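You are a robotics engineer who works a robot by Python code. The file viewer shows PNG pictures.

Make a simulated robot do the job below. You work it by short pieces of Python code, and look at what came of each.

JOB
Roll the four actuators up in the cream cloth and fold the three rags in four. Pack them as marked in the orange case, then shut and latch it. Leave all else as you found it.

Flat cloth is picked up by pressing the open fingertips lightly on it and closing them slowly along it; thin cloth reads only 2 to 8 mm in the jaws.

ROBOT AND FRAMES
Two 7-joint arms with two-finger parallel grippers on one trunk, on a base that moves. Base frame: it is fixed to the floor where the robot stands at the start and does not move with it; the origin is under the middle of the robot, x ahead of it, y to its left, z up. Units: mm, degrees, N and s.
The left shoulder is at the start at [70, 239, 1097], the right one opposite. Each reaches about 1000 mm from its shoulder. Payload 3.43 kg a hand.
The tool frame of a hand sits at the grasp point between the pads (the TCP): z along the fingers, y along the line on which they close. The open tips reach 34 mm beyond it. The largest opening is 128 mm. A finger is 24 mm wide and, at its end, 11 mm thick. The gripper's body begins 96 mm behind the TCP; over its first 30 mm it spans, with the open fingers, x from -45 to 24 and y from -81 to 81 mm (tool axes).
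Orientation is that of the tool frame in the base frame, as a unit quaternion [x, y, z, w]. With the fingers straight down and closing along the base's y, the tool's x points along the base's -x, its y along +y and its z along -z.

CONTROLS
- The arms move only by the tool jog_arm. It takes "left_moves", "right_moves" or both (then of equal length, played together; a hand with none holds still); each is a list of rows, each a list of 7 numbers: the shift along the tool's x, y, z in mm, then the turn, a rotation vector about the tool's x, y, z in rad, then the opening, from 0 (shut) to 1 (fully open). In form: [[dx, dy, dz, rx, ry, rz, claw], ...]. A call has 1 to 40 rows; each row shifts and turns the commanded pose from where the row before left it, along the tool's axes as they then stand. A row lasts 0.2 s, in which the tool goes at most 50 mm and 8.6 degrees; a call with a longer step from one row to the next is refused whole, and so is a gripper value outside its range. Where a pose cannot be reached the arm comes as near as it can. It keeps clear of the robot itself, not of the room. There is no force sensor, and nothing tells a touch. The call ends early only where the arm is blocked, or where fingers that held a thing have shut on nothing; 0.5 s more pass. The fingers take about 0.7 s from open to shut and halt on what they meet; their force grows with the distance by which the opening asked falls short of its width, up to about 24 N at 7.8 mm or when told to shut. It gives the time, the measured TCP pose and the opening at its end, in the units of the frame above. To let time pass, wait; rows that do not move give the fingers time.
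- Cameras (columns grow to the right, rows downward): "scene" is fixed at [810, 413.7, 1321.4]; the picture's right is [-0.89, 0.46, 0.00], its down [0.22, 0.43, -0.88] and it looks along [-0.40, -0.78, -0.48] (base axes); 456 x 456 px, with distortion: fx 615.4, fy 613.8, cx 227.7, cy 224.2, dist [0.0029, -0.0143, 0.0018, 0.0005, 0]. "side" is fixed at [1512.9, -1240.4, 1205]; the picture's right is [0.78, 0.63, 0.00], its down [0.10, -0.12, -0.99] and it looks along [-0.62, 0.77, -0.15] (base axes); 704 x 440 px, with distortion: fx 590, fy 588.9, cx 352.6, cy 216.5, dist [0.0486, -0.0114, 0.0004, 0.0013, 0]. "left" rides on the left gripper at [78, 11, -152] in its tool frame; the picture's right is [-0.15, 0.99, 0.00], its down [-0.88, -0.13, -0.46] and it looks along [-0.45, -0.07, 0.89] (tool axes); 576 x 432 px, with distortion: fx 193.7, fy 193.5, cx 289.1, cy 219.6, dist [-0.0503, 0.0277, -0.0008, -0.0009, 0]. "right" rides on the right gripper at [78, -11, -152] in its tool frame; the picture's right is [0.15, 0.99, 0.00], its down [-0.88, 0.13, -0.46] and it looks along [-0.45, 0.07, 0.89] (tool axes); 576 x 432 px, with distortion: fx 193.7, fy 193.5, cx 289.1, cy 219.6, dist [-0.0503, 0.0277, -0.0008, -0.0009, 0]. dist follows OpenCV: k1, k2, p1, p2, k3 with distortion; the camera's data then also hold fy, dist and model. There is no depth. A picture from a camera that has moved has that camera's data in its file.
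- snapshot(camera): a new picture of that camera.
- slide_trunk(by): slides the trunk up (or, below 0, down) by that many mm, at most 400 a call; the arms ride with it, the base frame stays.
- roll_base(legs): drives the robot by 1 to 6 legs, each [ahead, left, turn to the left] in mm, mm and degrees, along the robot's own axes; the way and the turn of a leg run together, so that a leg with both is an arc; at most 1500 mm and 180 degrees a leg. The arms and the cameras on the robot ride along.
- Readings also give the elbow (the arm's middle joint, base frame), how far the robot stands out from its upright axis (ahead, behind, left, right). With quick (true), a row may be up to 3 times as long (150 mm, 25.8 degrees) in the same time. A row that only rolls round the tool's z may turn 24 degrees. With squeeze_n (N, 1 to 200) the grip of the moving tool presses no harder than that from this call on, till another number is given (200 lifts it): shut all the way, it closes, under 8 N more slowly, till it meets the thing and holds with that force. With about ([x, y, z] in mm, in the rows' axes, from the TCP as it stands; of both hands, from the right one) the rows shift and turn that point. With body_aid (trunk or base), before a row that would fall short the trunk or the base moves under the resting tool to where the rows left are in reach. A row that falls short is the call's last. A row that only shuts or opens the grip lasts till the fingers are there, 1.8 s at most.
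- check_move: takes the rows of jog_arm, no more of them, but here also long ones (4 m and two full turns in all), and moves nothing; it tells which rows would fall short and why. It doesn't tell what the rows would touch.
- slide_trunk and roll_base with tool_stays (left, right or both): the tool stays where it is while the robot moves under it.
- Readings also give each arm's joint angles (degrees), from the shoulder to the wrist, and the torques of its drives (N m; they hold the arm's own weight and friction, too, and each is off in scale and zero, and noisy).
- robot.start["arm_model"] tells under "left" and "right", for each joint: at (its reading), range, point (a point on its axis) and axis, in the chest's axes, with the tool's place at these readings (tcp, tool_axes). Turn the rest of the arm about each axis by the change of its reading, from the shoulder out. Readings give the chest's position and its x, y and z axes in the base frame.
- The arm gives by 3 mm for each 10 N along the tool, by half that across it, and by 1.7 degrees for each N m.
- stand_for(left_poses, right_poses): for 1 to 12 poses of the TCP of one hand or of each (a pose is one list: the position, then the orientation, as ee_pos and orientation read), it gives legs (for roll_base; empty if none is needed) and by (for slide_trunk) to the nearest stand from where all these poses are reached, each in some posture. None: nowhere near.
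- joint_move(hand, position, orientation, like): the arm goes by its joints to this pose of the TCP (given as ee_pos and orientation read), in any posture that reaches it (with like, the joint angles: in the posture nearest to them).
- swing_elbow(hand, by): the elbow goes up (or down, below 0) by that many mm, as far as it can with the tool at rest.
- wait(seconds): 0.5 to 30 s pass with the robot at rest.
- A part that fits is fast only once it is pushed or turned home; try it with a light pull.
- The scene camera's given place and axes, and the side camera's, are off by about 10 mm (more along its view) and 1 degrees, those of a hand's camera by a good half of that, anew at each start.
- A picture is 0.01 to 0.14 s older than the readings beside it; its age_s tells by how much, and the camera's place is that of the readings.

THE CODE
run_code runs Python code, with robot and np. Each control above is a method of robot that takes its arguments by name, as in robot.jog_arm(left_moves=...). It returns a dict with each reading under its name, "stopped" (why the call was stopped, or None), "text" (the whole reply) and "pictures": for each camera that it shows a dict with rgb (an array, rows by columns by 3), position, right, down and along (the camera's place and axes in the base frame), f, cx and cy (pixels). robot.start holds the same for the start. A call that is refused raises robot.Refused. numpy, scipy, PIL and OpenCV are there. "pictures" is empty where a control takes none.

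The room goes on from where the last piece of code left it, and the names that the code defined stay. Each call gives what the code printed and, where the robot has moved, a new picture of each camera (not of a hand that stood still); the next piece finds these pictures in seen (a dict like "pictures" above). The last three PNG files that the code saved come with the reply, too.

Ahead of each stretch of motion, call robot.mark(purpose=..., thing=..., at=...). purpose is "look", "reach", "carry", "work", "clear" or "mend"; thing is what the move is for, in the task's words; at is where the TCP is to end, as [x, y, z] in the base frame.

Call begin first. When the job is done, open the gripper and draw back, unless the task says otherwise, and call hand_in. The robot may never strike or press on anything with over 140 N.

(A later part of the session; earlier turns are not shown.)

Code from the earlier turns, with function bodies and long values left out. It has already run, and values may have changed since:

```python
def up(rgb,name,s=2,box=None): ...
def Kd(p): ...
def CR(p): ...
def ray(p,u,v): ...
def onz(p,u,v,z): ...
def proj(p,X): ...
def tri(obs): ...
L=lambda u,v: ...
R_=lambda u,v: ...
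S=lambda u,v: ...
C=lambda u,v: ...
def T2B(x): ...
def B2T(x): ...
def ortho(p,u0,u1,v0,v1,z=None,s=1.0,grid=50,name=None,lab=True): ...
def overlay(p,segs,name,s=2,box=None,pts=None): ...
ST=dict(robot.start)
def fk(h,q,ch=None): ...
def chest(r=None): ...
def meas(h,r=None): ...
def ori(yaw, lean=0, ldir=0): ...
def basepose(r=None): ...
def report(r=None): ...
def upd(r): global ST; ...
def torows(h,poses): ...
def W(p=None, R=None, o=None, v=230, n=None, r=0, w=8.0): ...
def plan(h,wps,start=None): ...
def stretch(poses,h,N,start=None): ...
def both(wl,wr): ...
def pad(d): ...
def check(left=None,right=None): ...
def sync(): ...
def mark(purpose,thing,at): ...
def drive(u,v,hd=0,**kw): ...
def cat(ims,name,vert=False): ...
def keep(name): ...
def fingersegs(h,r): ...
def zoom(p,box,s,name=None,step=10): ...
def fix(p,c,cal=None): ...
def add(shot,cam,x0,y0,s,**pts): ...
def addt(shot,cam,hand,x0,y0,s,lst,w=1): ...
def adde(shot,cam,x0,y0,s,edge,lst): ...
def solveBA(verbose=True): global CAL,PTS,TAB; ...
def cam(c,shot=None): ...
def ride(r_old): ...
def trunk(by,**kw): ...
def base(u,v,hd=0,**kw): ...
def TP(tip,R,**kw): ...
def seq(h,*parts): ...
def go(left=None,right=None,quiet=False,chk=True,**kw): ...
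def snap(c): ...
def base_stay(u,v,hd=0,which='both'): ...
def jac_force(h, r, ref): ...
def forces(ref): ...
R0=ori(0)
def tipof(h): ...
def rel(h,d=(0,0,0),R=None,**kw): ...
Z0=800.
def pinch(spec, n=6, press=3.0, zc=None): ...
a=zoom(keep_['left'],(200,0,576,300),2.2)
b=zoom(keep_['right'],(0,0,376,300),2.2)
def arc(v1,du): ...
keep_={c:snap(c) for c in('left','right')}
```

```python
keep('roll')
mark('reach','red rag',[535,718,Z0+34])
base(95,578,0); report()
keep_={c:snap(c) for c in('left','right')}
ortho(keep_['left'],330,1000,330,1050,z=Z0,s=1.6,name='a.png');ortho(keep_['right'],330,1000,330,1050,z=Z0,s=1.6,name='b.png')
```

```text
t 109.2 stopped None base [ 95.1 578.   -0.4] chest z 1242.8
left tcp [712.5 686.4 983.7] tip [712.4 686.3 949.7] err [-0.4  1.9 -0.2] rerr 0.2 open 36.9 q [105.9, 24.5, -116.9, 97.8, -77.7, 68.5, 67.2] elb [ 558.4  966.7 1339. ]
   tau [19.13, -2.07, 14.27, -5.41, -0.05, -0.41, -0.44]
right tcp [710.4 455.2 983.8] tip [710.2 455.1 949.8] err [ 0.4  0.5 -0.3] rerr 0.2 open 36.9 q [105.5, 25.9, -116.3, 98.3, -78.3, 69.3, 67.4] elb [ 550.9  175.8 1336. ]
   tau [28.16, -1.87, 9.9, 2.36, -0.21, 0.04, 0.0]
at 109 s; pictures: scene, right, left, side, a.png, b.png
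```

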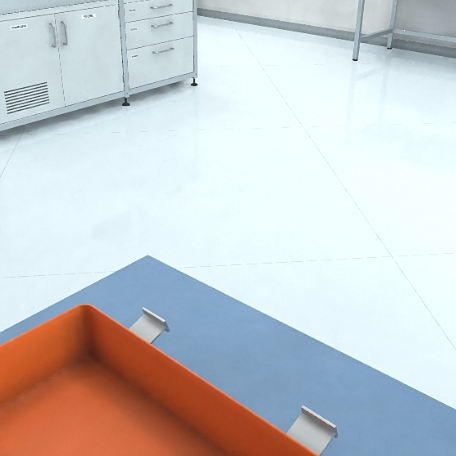

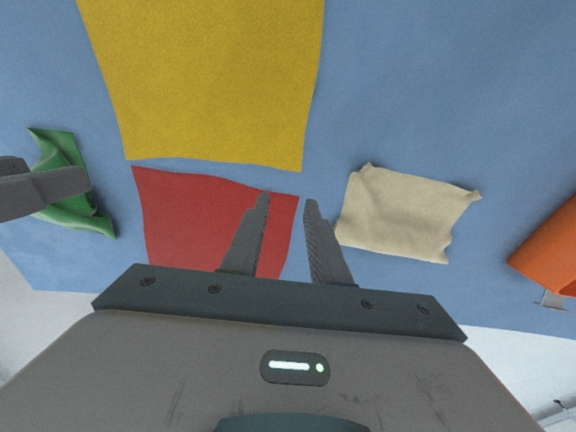

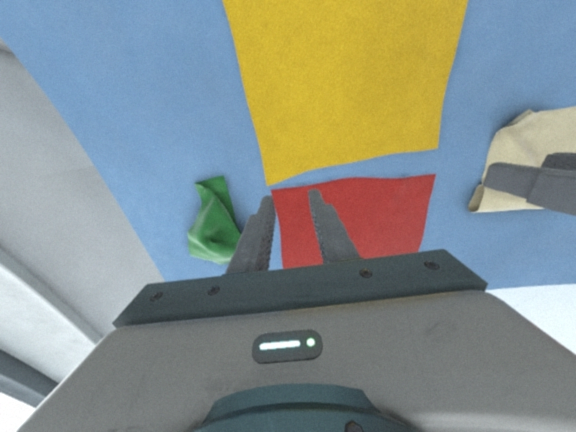

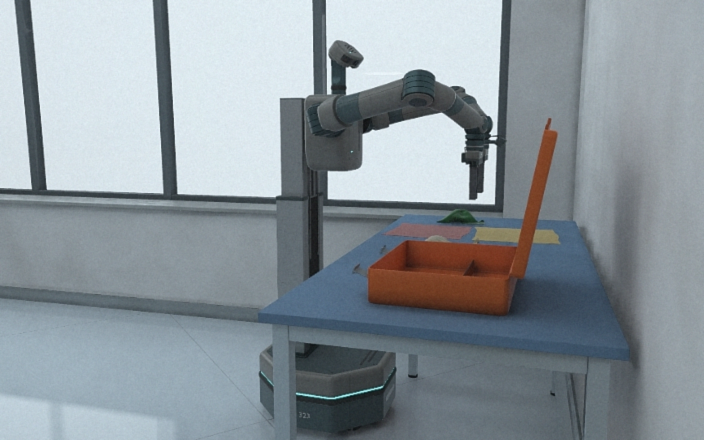

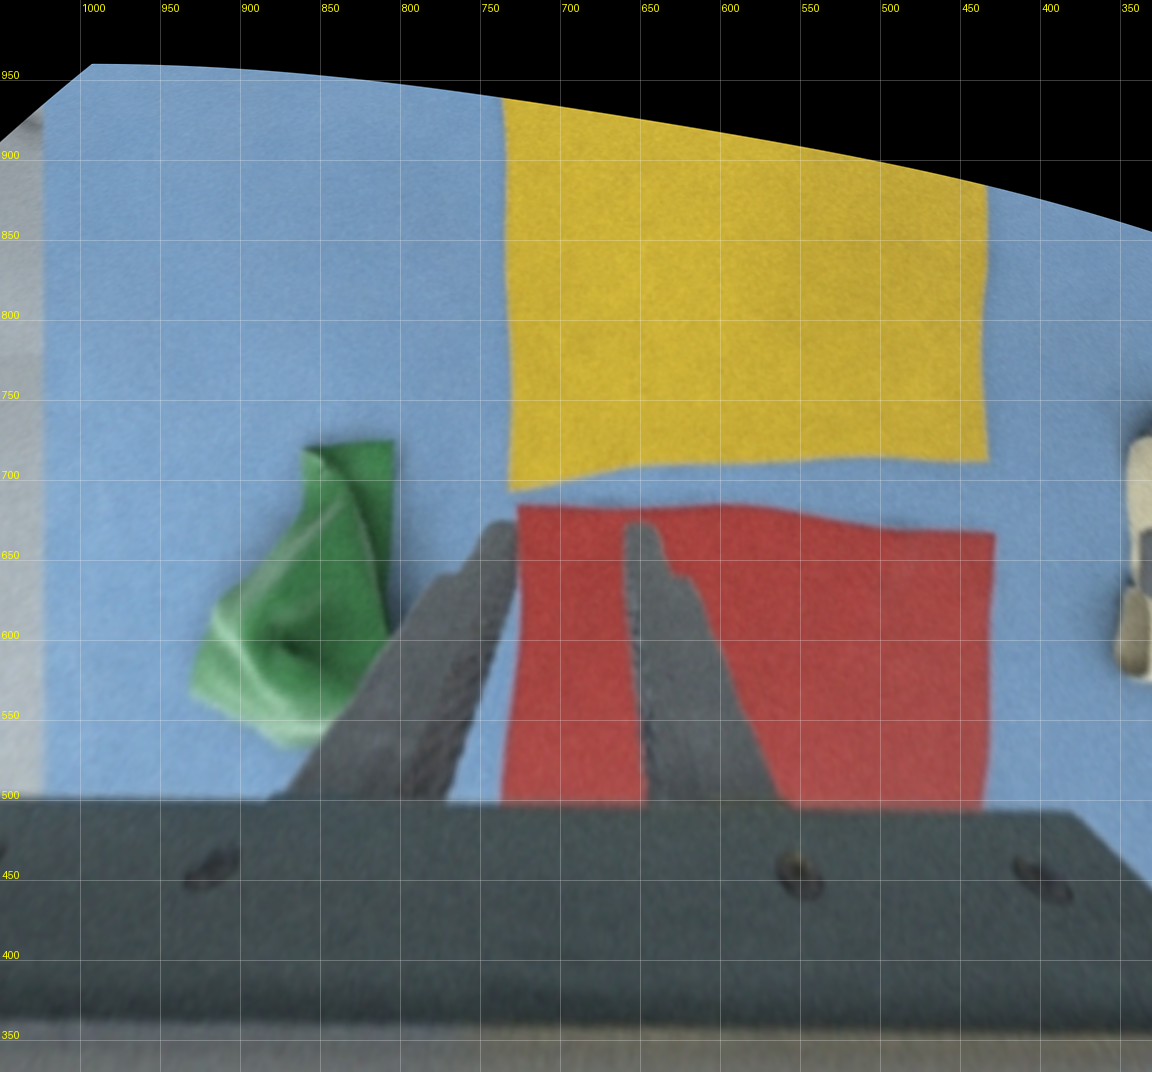

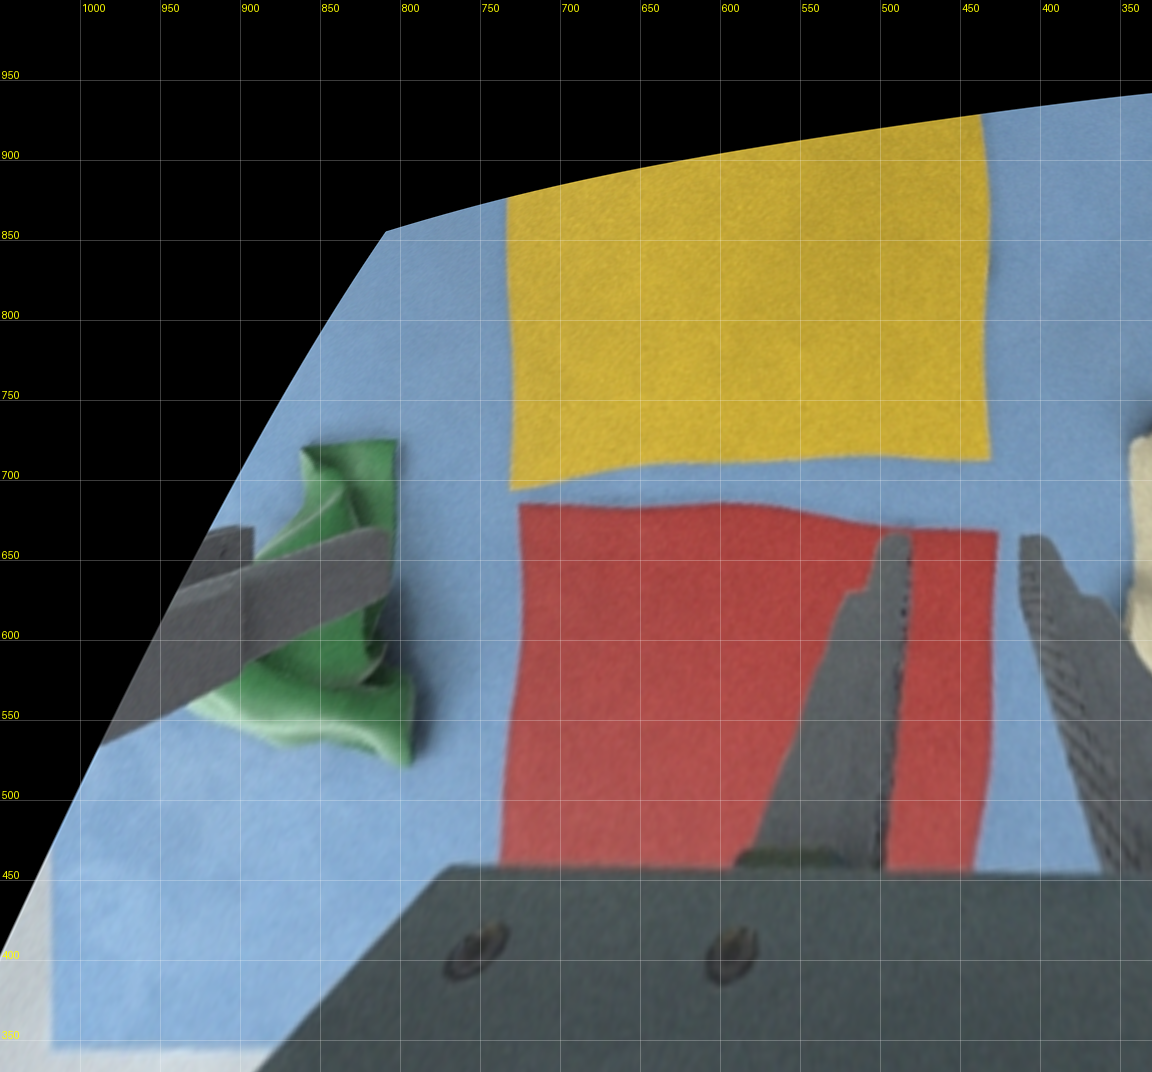

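```python
RL=ori(-93.2);RR=ori(86.8)
go(**both([TP([534,717,Z0+45],RL,o=32)],[TP([517,449,Z0+45],RR,o=32)]))
def cmask(im,col):
    a=np.asarray(im).astype(float); r,g,b=a[...,0],a[...,1],a[...,2]
    if col=='red': return (r>g*1.45)&(r>b*1.4)&(r>70)
    if col=='yellow': return (r>b*1.5)&(g>b*1.35)&(g>r*.7)
    if col=='green': return (g>r*1.15)&(g>b*1.1)
def two(u0,u1,v0,v1,z=None,s=2.2,grid=20,name='a.png',vert=False):
    global LAST
    LAST={c:snap(c) for c in('left','right')}
    cat([ortho(LAST[c],u0,u1,v0,v1,z=Z0 if z is None else z,s=s,grid=grid) for c in('left','right')],name,vert)
two(340,720,400,770)
```

```text
t 112.4 stopped None base [ 95.1 577.9  -0.4] chest z 1241.1
left tcp [533.  718.2 879.6] tip [533.  718.3 845.6] err [-1.   1.2  0.6] rerr 0.4 open 33.8 q [99.5, 30.6, -125.4, 129.3, -103.9, 61.5, 6.6] elb [ 548.2 1009.9 1286. ]
   tau [16.25, -2.44, 12.73, -2.41, 0.01, -0.27, -0.47]
right tcp [516.7 449.1 878.9] tip [516.6 449.2 844.9] err [-0.3  0.1 -0.1] rerr 0.2 open 33.8 q [98.5, 28.5, -124.5, 130.8, -105.1, 62.3, 16.7] elb [ 550.   155.6 1281. ]
   tau [23.57, -1.42, 8.72, 5.36, -0.09, -0.11, -0.03]
at 112 s; pictures: scene, right, left, side, a.png
```

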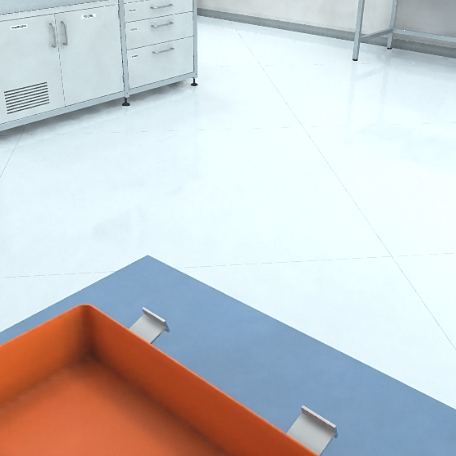

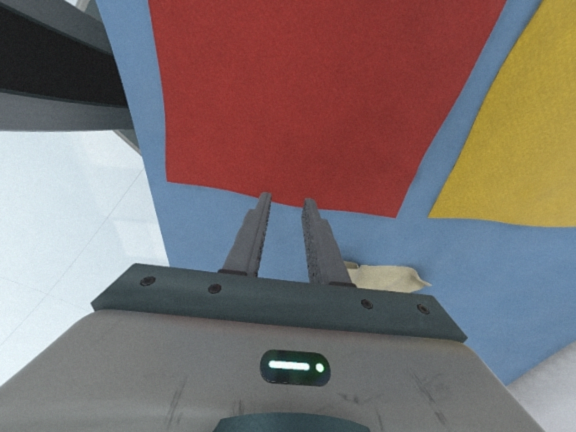

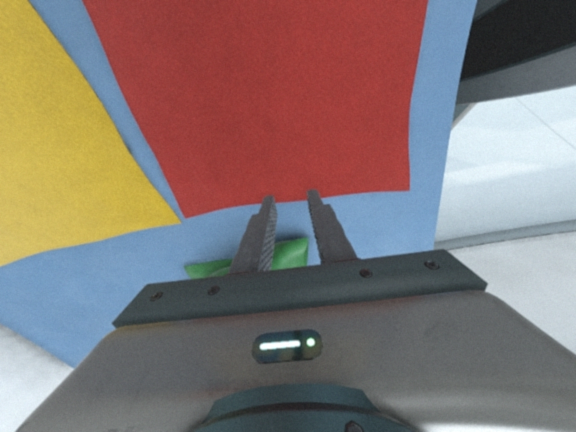

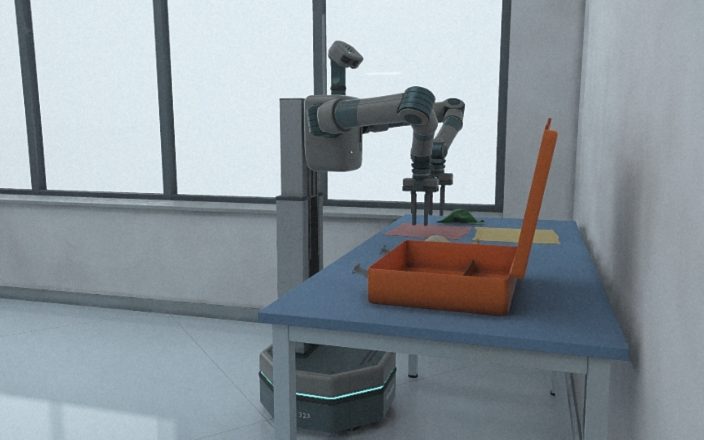

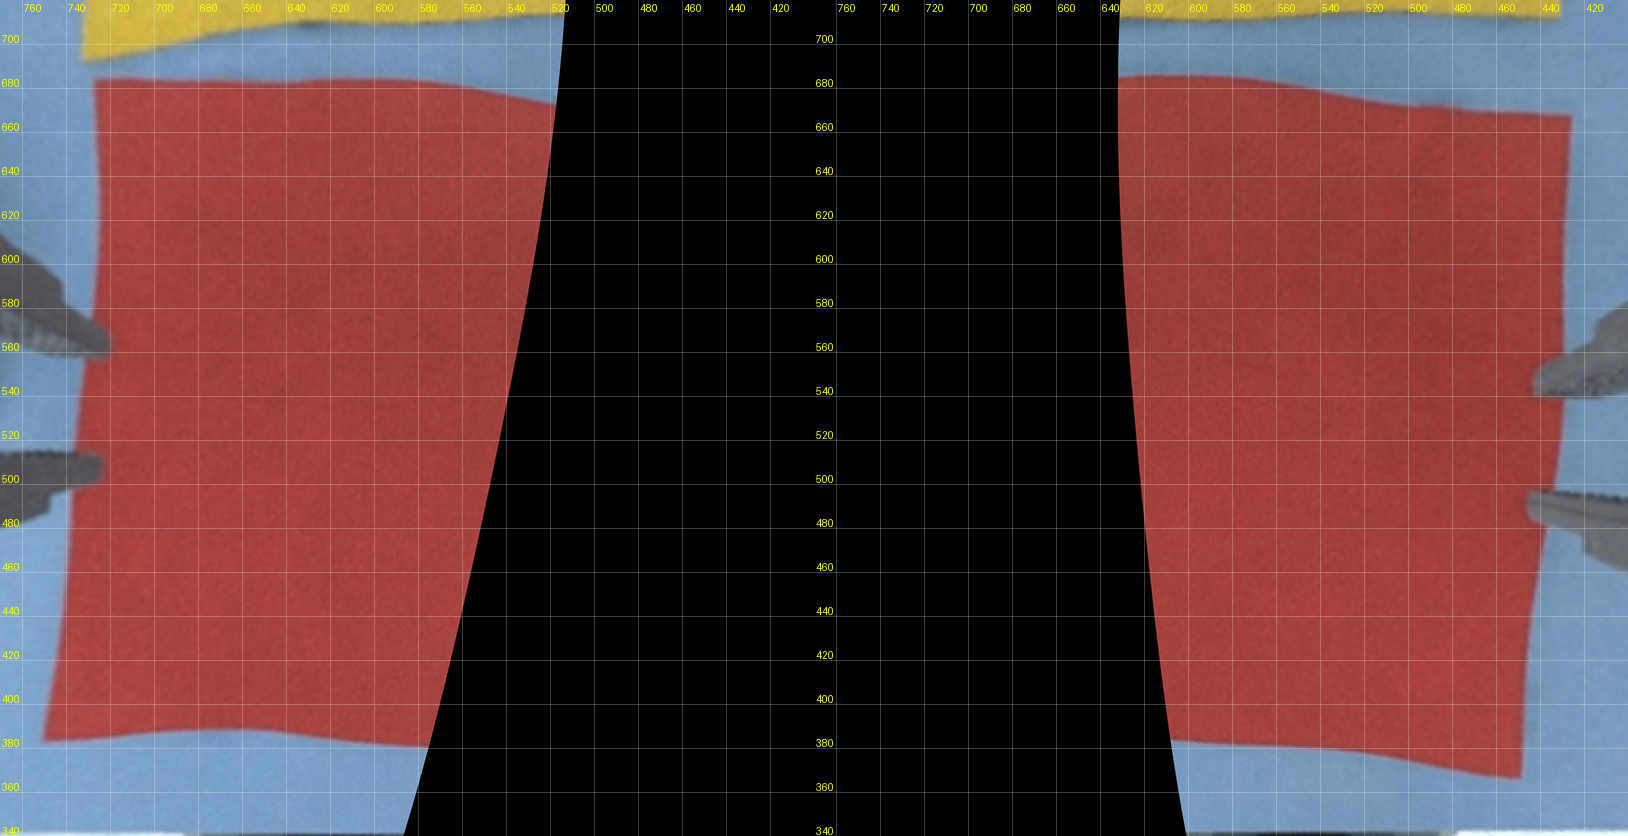

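```python
go(**both([TP([534,719.5,Z0+6],RL,v=120)],[TP([518,444.5,Z0+6],RR,v=120)]),quiet=True); REF=dict(ST)
mark('work','red rag',[640,720,Z0+40])
pinch({'left':(0,0),'right':(0,0)}); forces(REF)
assert ST['left_opening']>1 and ST['right_opening']>1
def up1(v,yaw,du): return [TP([522+du,v,Z0+40],ori(yaw*.5+np.sign(yaw)*45),v=150,r=20),TP([495+du*.5,v,Z0+110],ori(np.sign(yaw)*90,8,0),v=170,r=30),TP([460,v,Z0+160],ori(np.sign(yaw)*90,15,0),v=150)]
go(**both(up1(719.5,-93.2,8),up1(443,86.8,-8)))
zoom(snap('side'),(360,170,500,270),8,'c.png')
```

```text
t 116.7 stopped None base [ 95.1 577.9  -0.4] chest z 1243.3
left tcp [533.4 720.  835.6] tip [533.3 719.8 801.6] err [-0.6  0.5  3.8] rerr 0.3 open 2.3 q [93.1, 30.8, -125.9, 126.1, -109.7, 60.9, 6.7] elb [ 549.9 1011.3 1245. ]
   tau [14.14, -1.03, 8.97, -2.15, 0.03, -0.23, -0.42]
right tcp [517.6 445.4 835.8] tip [517.5 445.4 801.8] err [-0.4  0.9  3.8] rerr 0.2 open 2.7 q [93.5, 27.9, -126.9, 127.6, -110.7, 60.8, 17.2] elb [ 553.4  158.5 1248. ]
   tau [19.45, -0.78, 5.77, 4.98, -0.25, 0.03, -0.04]
F {'left': [0.4, -0.9, 6.3], 'right': [-0.4, 0.0, 10.3]}
t 118.6 stopped None base [ 95.1 577.9  -0.4] chest z 1242.1
left tcp [467.9 720.1 994. ] tip [459.  720.  961.2] err [-0.9  0.6  1.2] rerr 0.2 open 2.3 q [107.9, 35.1, -115.2, 133.6, -73.5, 68.6, -0.3] elb [ 522.  1038.1 1342. ]
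   tau [14.67, -3.04, 12.09, -3.9, 0.29, 0.06, -0.53]
right tcp [468.5 442.7 993.7] tip [459.7 443.  960.9] err [-0.3 -0.3  0.9] rerr 0.4 open 2.7 q [109.5, 32.7, -117.2, 132.7, -72.5, 66.2, -0.8] elb [ 521.8  129.4 1354. ]
   tau [21.43, -1.9, 8.33, 3.56, 0.2, 0.55, -0.1]
at 119 s; pictures: scene, right, left, side, c.png
```

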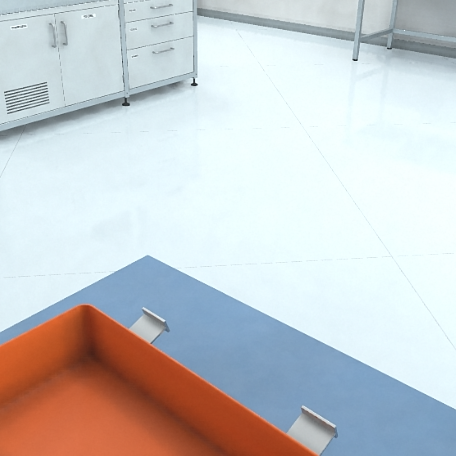

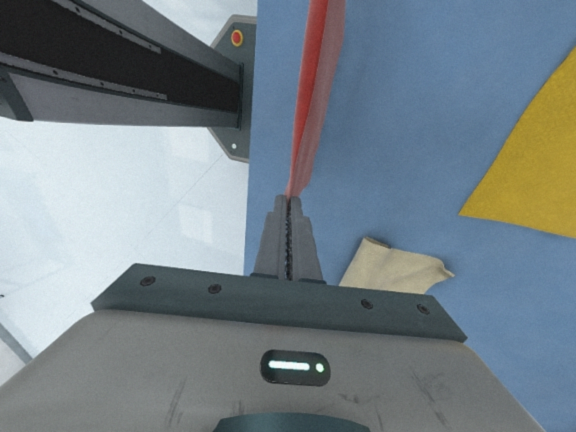

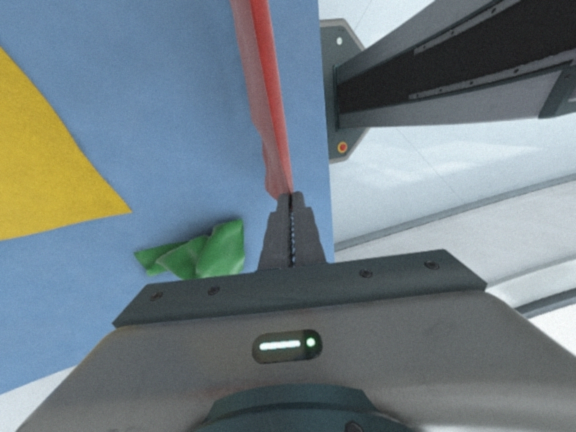

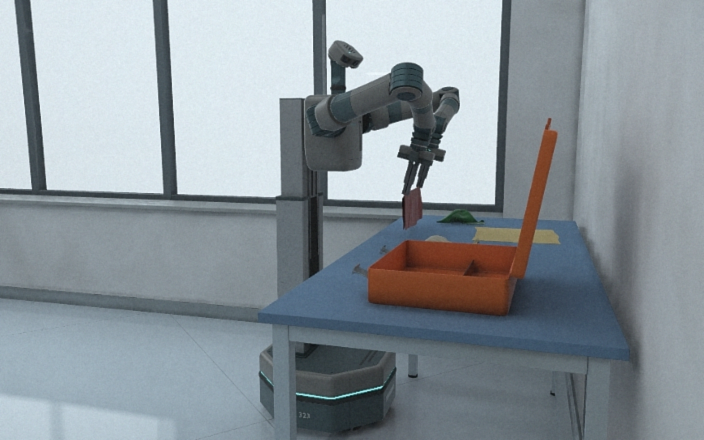

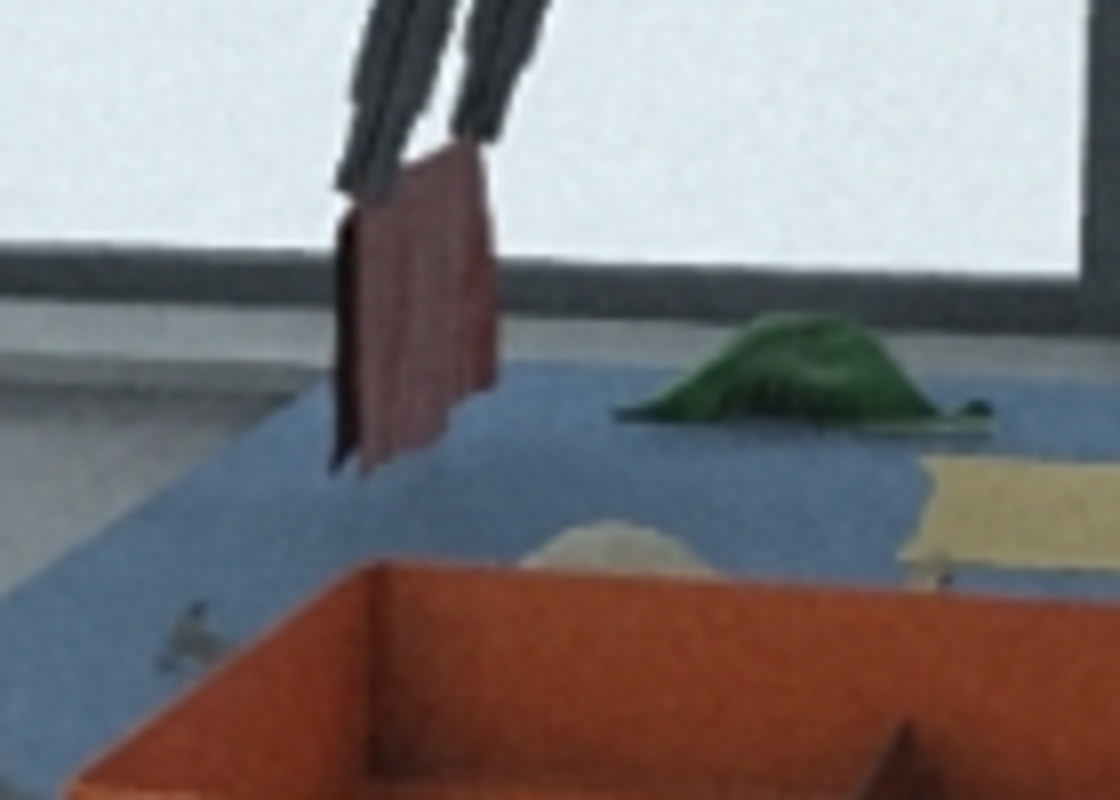

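```python
def lay1(v,yaw): return [TP([527,v,Z0+112],ori(yaw,24,0),v=130,r=30),TP([622,v,Z0+17],ori(yaw,42,0),v=130)]
go(**both(lay1(719.5,-90),lay1(443,90)))
go(left=seq('left',[W(o=14,n=1)],[W(n=1)]),right=seq('right',[W(o=14,n=1)],[W(n=1)]),quiet=True)
mark('clear','red rag',[640,700,Z0+120])
go(**both([TP([650,719.5,Z0+45],ori(-90,36,0),v=150,r=20),TP([620,710,Z0+100],ori(-90))],[TP([650,443,Z0+45],ori(90,36,0),v=150,r=20),TP([620,455,Z0+100],ori(90))]))
two(420,700,400,770)
```

```text
t 123.6 stopped None base [ 95.1 577.9  -0.4] chest z 1243.0
left tcp [643.8 720.2 843.2] tip [621.1 720.1 817.9] err [-0.9  0.7  0.9] rerr 0.2 open 2.3 q [83.3, 18.8, -116.0, 67.6, -54.7, 91.3, -48.2] elb [ 577.8  925.  1181. ]
   tau [19.96, -0.98, 11.79, -4.01, 0.2, 0.26, -0.51]
right tcp [644.3 443.4 842.2] tip [621.5 443.5 817. ] err [-0.5  0.4 -0.1] rerr 0.2 open 2.7 q [83.6, 16.5, -117.5, 65.8, -53.1, 91.1, -48.9] elb [ 578.1  241.4 1182. ]
   tau [29.97, -0.72, 8.05, 2.53, 0.03, 0.82, -0.1]
t 131.0 stopped None base [ 95.1 577.9  -0.4] chest z 1242.5
left tcp [619.7 711.  934.6] tip [619.7 710.9 900.6] err [-0.3  1.   0.6] rerr 0.2 open 14.4 q [104.8, 30.1, -121.4, 116.4, -88.8, 62.9, -7.2] elb [ 544.4 1006.  1325. ]
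   tau [17.52, -2.12, 14.13, -4.17, 0.06, -0.37, -0.48]
right tcp [619.9 455.2 933.4] tip [620.1 455.3 899.4] err [-0.1  0.2 -0.6] rerr 0.3 open 13.7 q [105.6, 27.3, -122.6, 115.4, -88.0, 61.3, -6.4] elb [ 546.3  164.7 1332. ]
   tau [25.71, -2.26, 9.45, 3.27, -0.08, 0.04, -0.09]
at 131 s; pictures: scene, right, left, side, a.png
```

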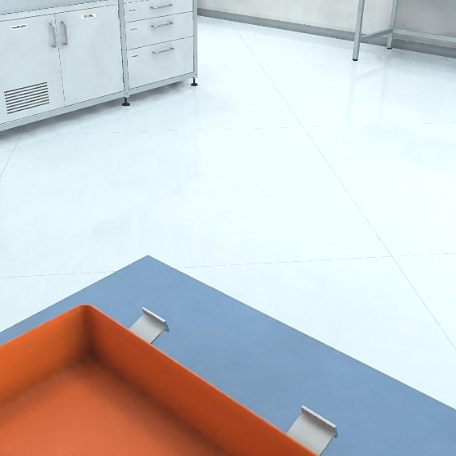

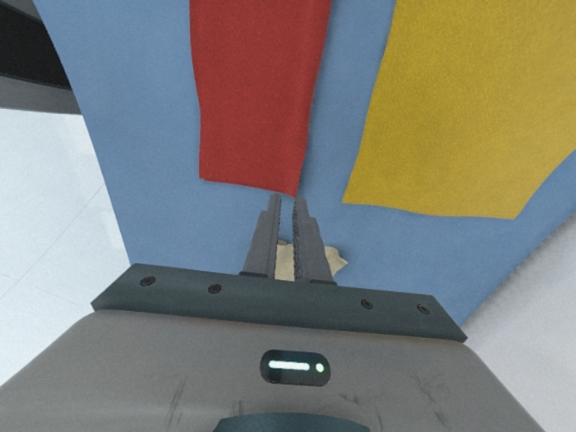

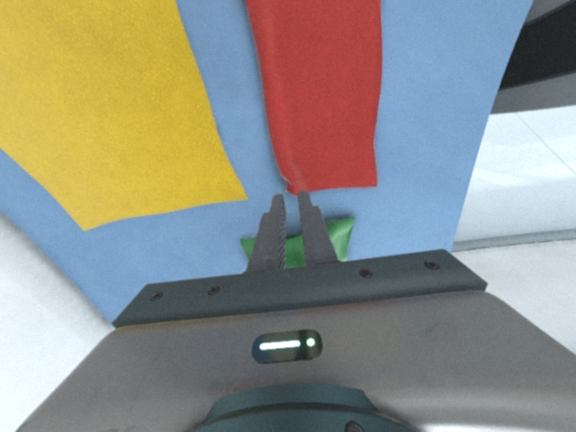

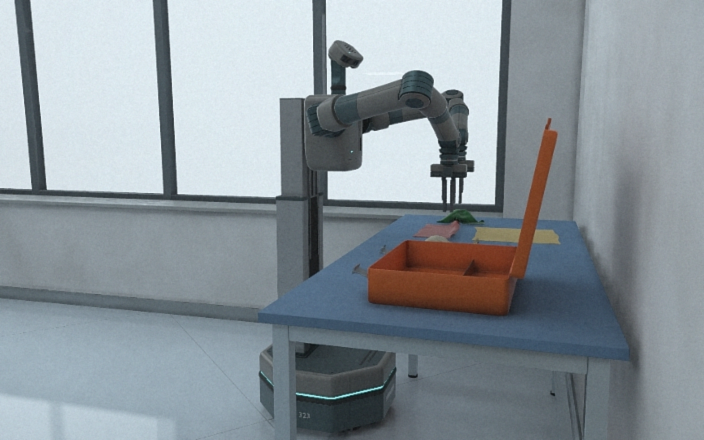

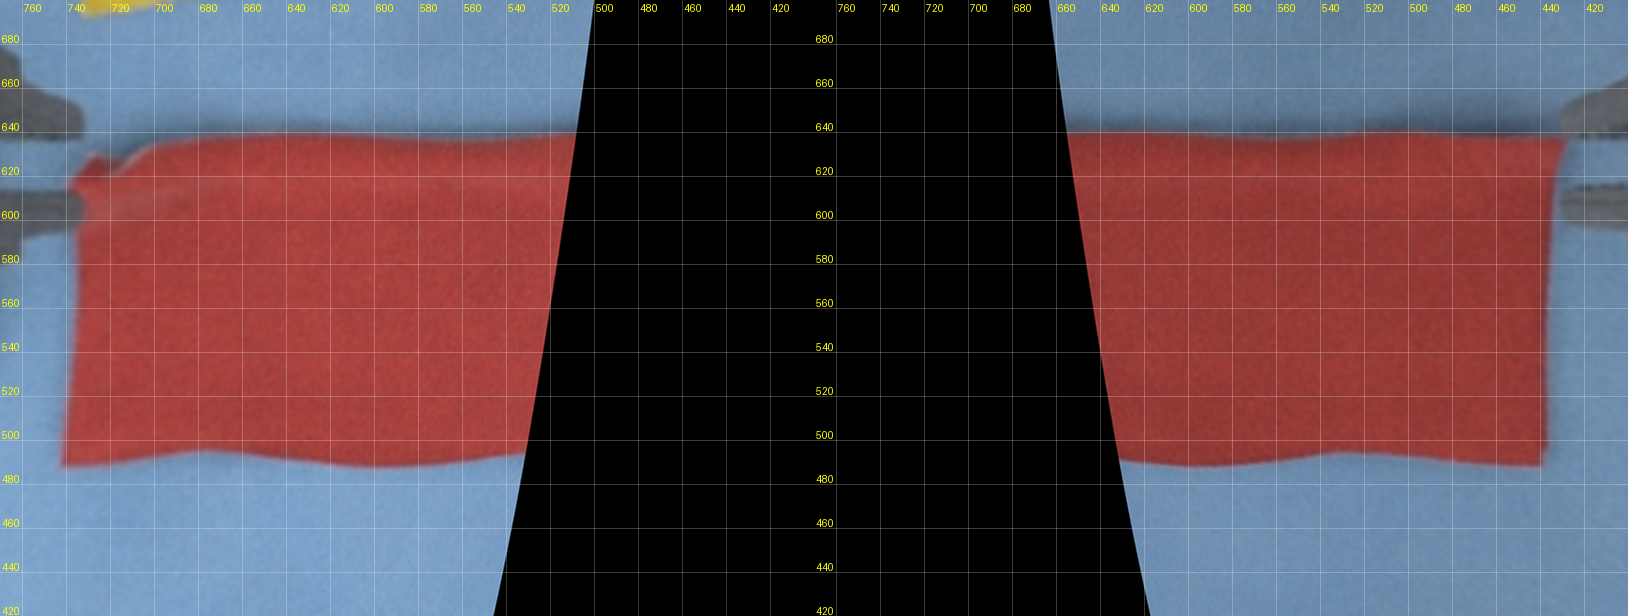

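```python
mark('reach','red rag',[506,589,Z0+34])
RN=ori(177.7);RF=ori(-2.3)
d=both([TP([503,690,Z0+70],RN,o=36,r=40),TP([505,590,Z0+35],RN)],[TP([632,480,Z0+70],RF,o=36,r=40),TP([627,584.5,Z0+35],RF)])
check(**d)
```

```text
15 rows: every row is in reach
at 131 s; pictures: scene, side
```

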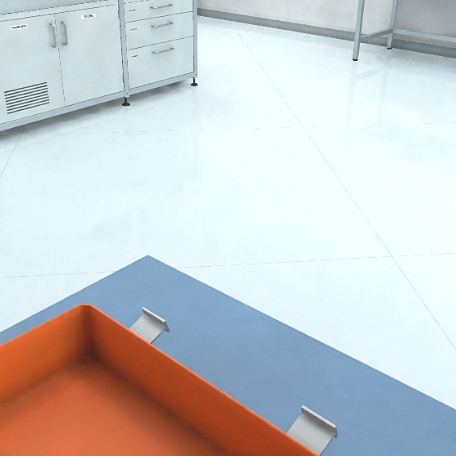

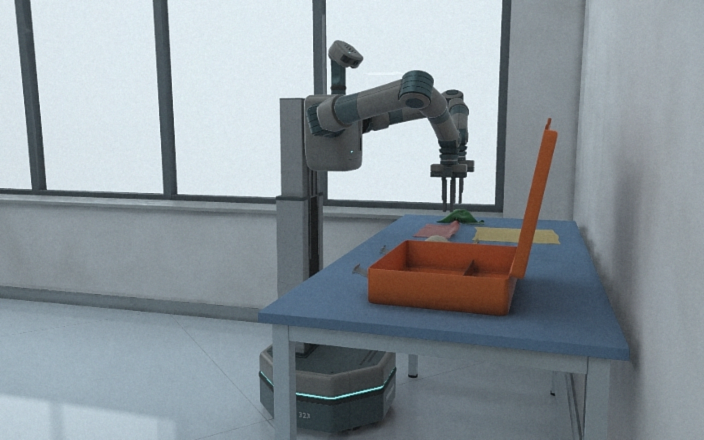

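```python
go(**d)
two(440,700,400,770)
zoom(snap('side'),(360,100,520,270),6,'c.png')
```

```text
t 134.5 stopped None base [ 95.1 577.9  -0.4] chest z 1241.1
left tcp [503.7 591.1 869.7] tip [503.7 591.1 835.7] err [-1.3  1.1  0.7] rerr 0.2 open 35.3 q [97.5, 10.8, -122.3, 124.1, -102.1, 60.4, -67.6] elb [ 591.7  867.2 1280. ]
   tau [16.17, -0.62, 12.43, -2.7, -0.07, -0.46, -0.41]
right tcp [627.  584.9 869.2] tip [626.8 584.8 835.2] err [0.  0.4 0.2] rerr 0.4 open 36.5 q [97.7, 9.0, -121.7, 101.7, -88.0, 58.6, 92.0] elb [ 589.1  296.4 1282. ]
   tau [26.85, -0.02, 9.65, 3.41, -0.25, -0.12, -0.04]
at 134 s; pictures: scene, right, left, side, a.png, c.png
```

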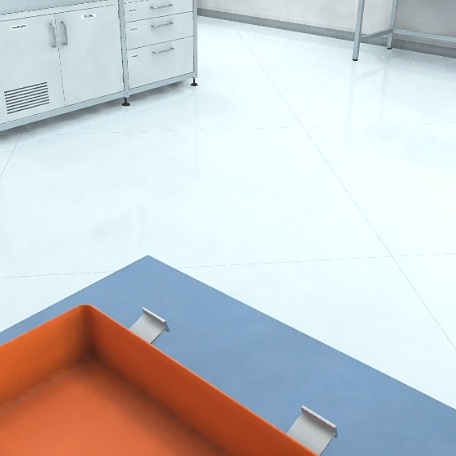

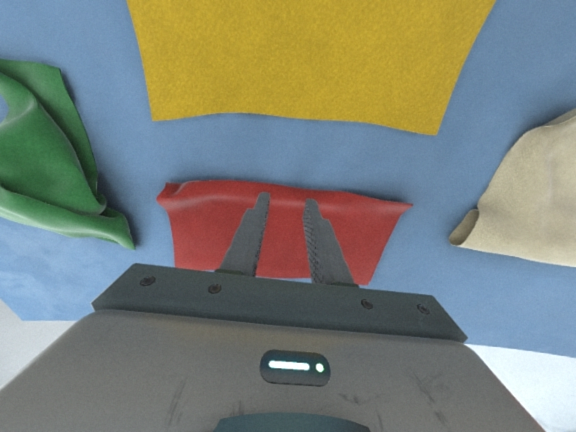

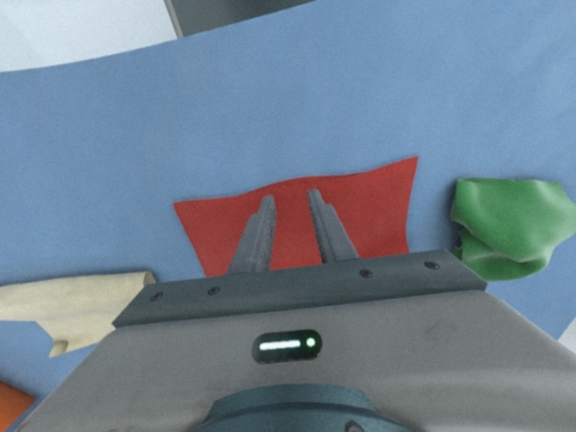

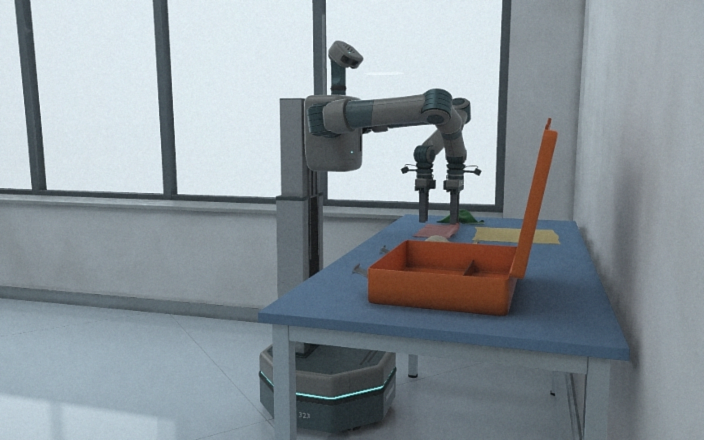

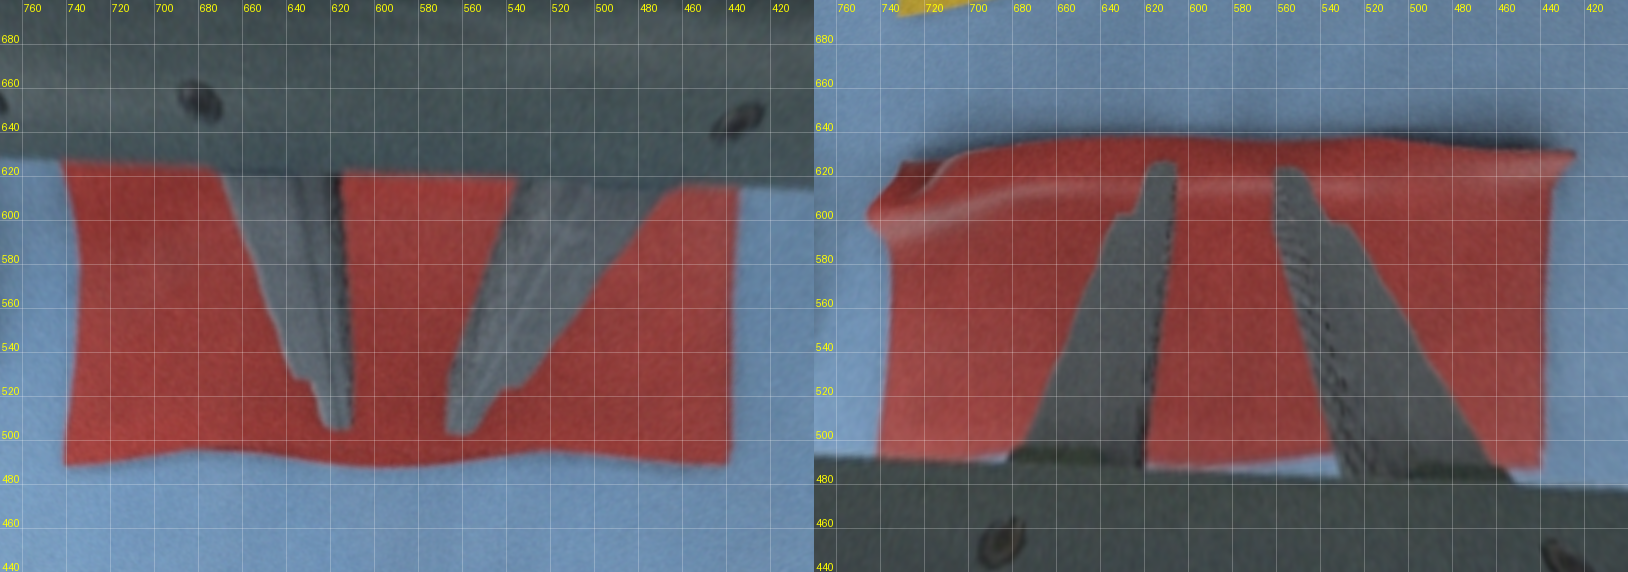

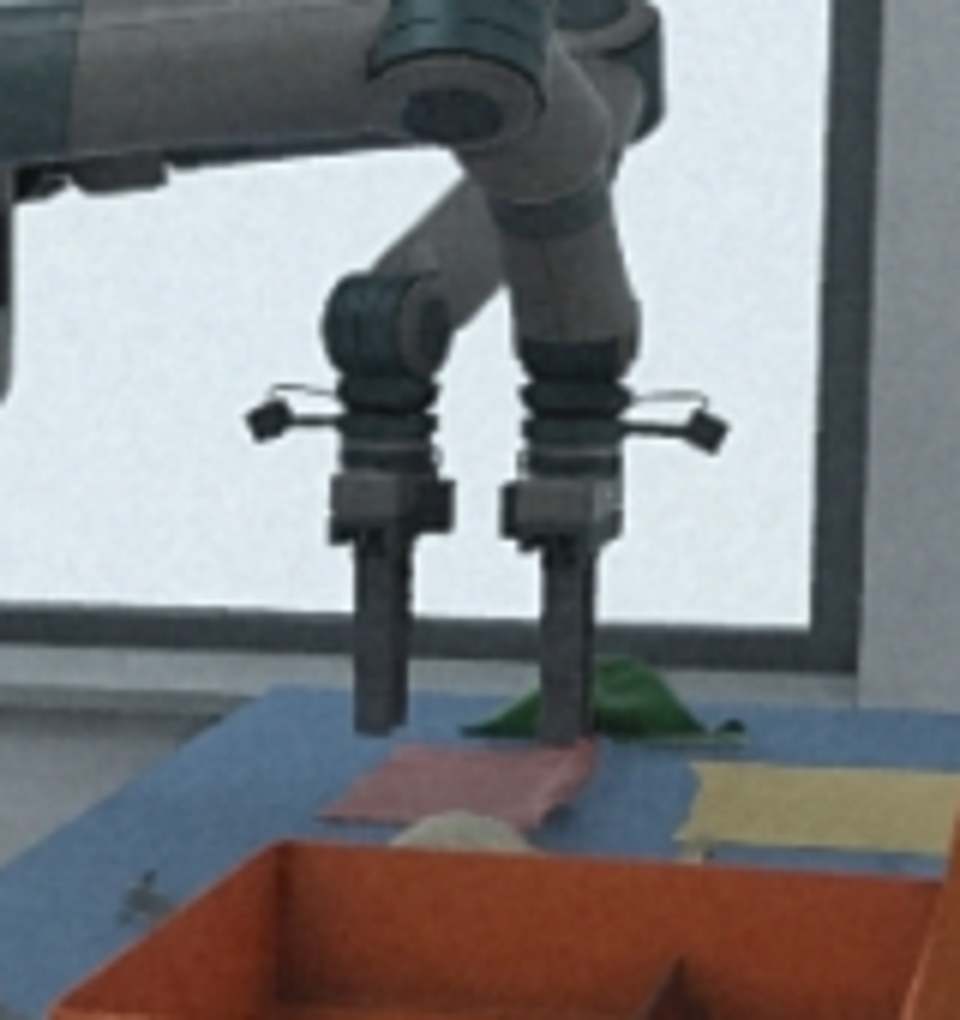

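```python
go(**both([TP([508.5,588.5,Z0+12],RN,v=120)],[TP([626,584.5,Z0+14],RF,v=120)]),quiet=True); REF=dict(ST)
mark('work','red rag',[450,230,Z0+40])
pinch({'left':(0,0),'right':(0,0)},zc=802.5); forces(REF)
a=zoom(snap('left'),(200,130,400,280),4);b=zoom(snap('right'),(180,130,380,280),4);cat([a,b],'a.png')
```

```text
t 137.6 stopped None base [ 95.1 577.9  -0.4] chest z 1242.9
left tcp [508.3 588.5 836.4] tip [508.3 588.6 802.4] err [-0.2 -0.   3.3] rerr 0.3 open 3.4 q [93.7, 9.7, -124.3, 120.8, -105.5, 59.8, -67.9] elb [ 594.4  860.7 1253. ]
   tau [15.22, -1.87, 10.04, -2.66, 0.1, -0.55, -0.37]
right tcp [625.4 584.7 836.2] tip [625.3 584.8 802.2] err [-0.6  0.2  3. ] rerr 0.3 open 8.0 q [94.8, 8.0, -123.9, 100.0, -91.0, 56.2, 92.9] elb [ 591.8  302.8 1261. ]
   tau [23.8, -0.72, 7.17, 4.05, -0.25, -0.4, -0.06]
F {'left': [0.6, 0.2, 6.9], 'right': [0.2, -1.1, 8.4]}
at 138 s; pictures: scene, right, left, side, a.png
```

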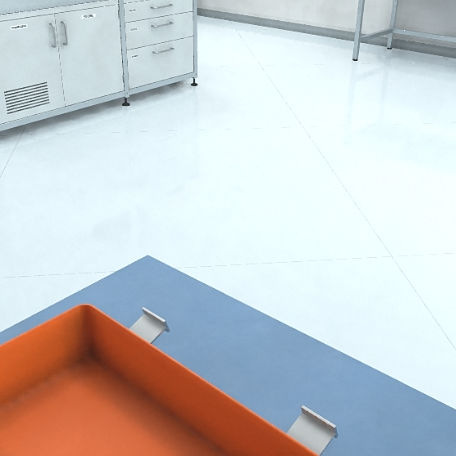

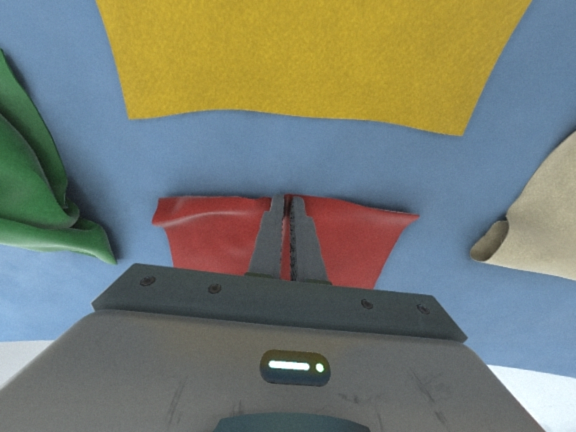

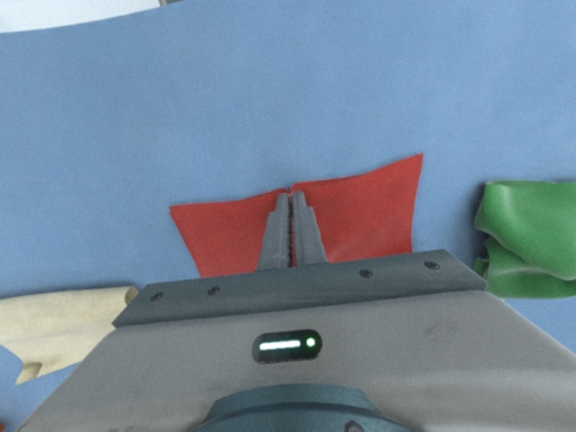

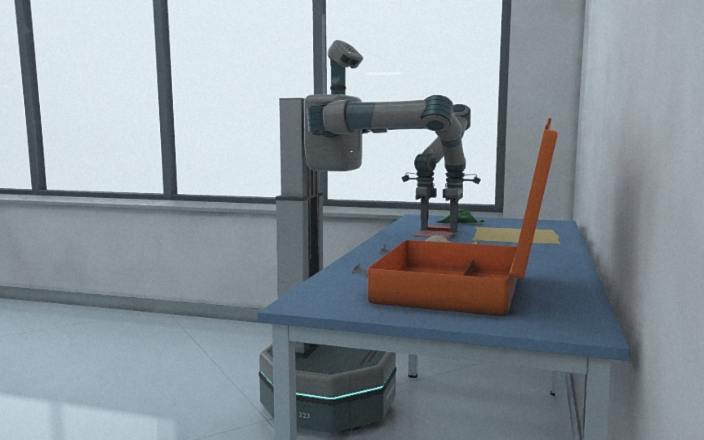

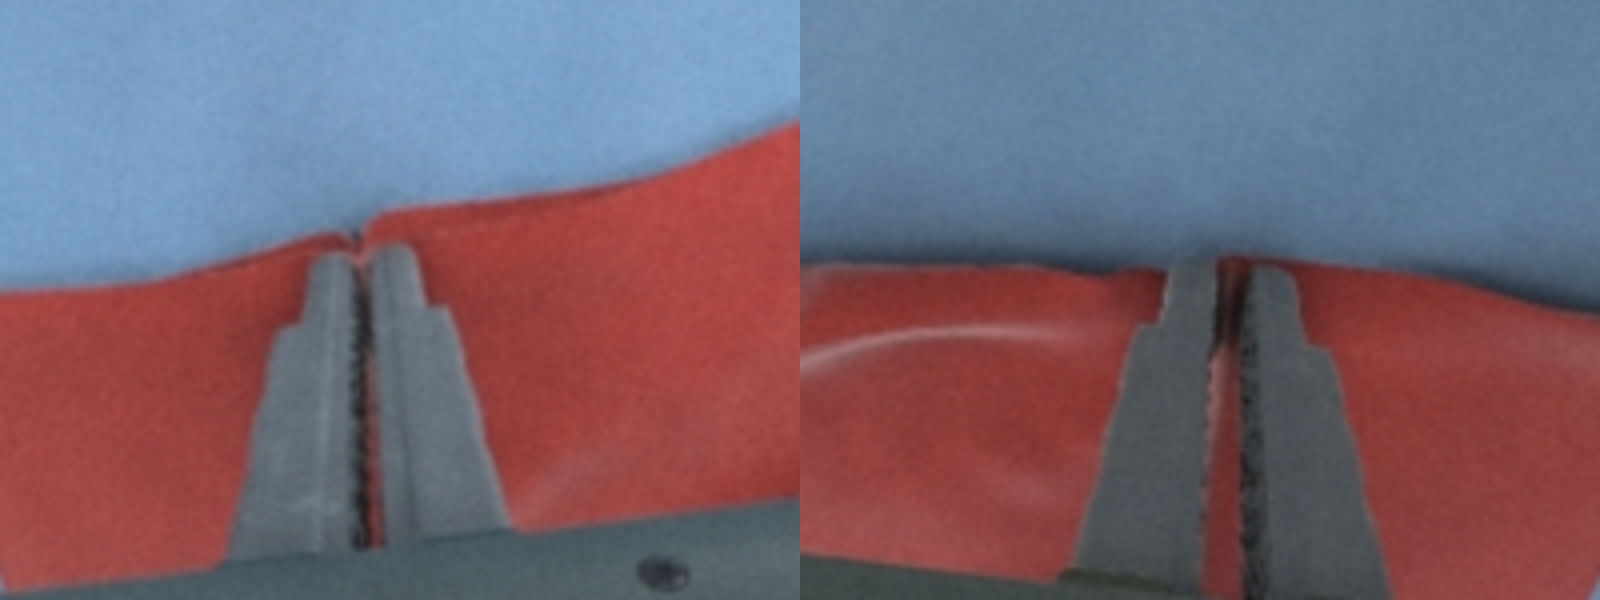

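```python
RN=ori(180);RF=ori(0)
go(**both([TP([508.5,588,Z0+60],RN,v=140,r=20),TP([508,590,Z0+165],RN,v=160)],[TP([626,586,Z0+60],RF,v=140,r=20),TP([626.5,590,Z0+165],RF,v=160)]))
a=zoom(snap('left'),(180,130,400,280),4);b=zoom(snap('right'),(180,130,400,280),4);cat([a,b],'a.png')
zoom(snap('side'),(380,170,500,260),9,'c.png')
```

```text
t 139.6 stopped None base [ 95.1 577.9  -0.4] chest z 1242.3
left tcp [507.9 591.1 999.5] tip [508.  591.2 965.5] err [-0.1  1.1  0.5] rerr 0.4 open 3.4 q [110.5, 14.2, -112.6, 127.6, -84.2, 64.8, -71.7] elb [ 567.7  890.2 1379. ]
   tau [15.86, -1.02, 12.48, -3.62, 0.47, -0.39, -0.49]
right tcp [626.7 589.8 999.4] tip [626.4 590.  965.4] err [ 0.2 -0.2  0.4] rerr 0.6 open 7.6 q [108.5, 11.6, -114.1, 105.0, -76.2, 66.2, 86.6] elb [ 571.4  279.9 1365. ]
   tau [27.77, 0.14, 9.97, 0.75, -0.54, 0.0, -0.09]
at 140 s; pictures: scene, right, left, side, a.png, c.png
```

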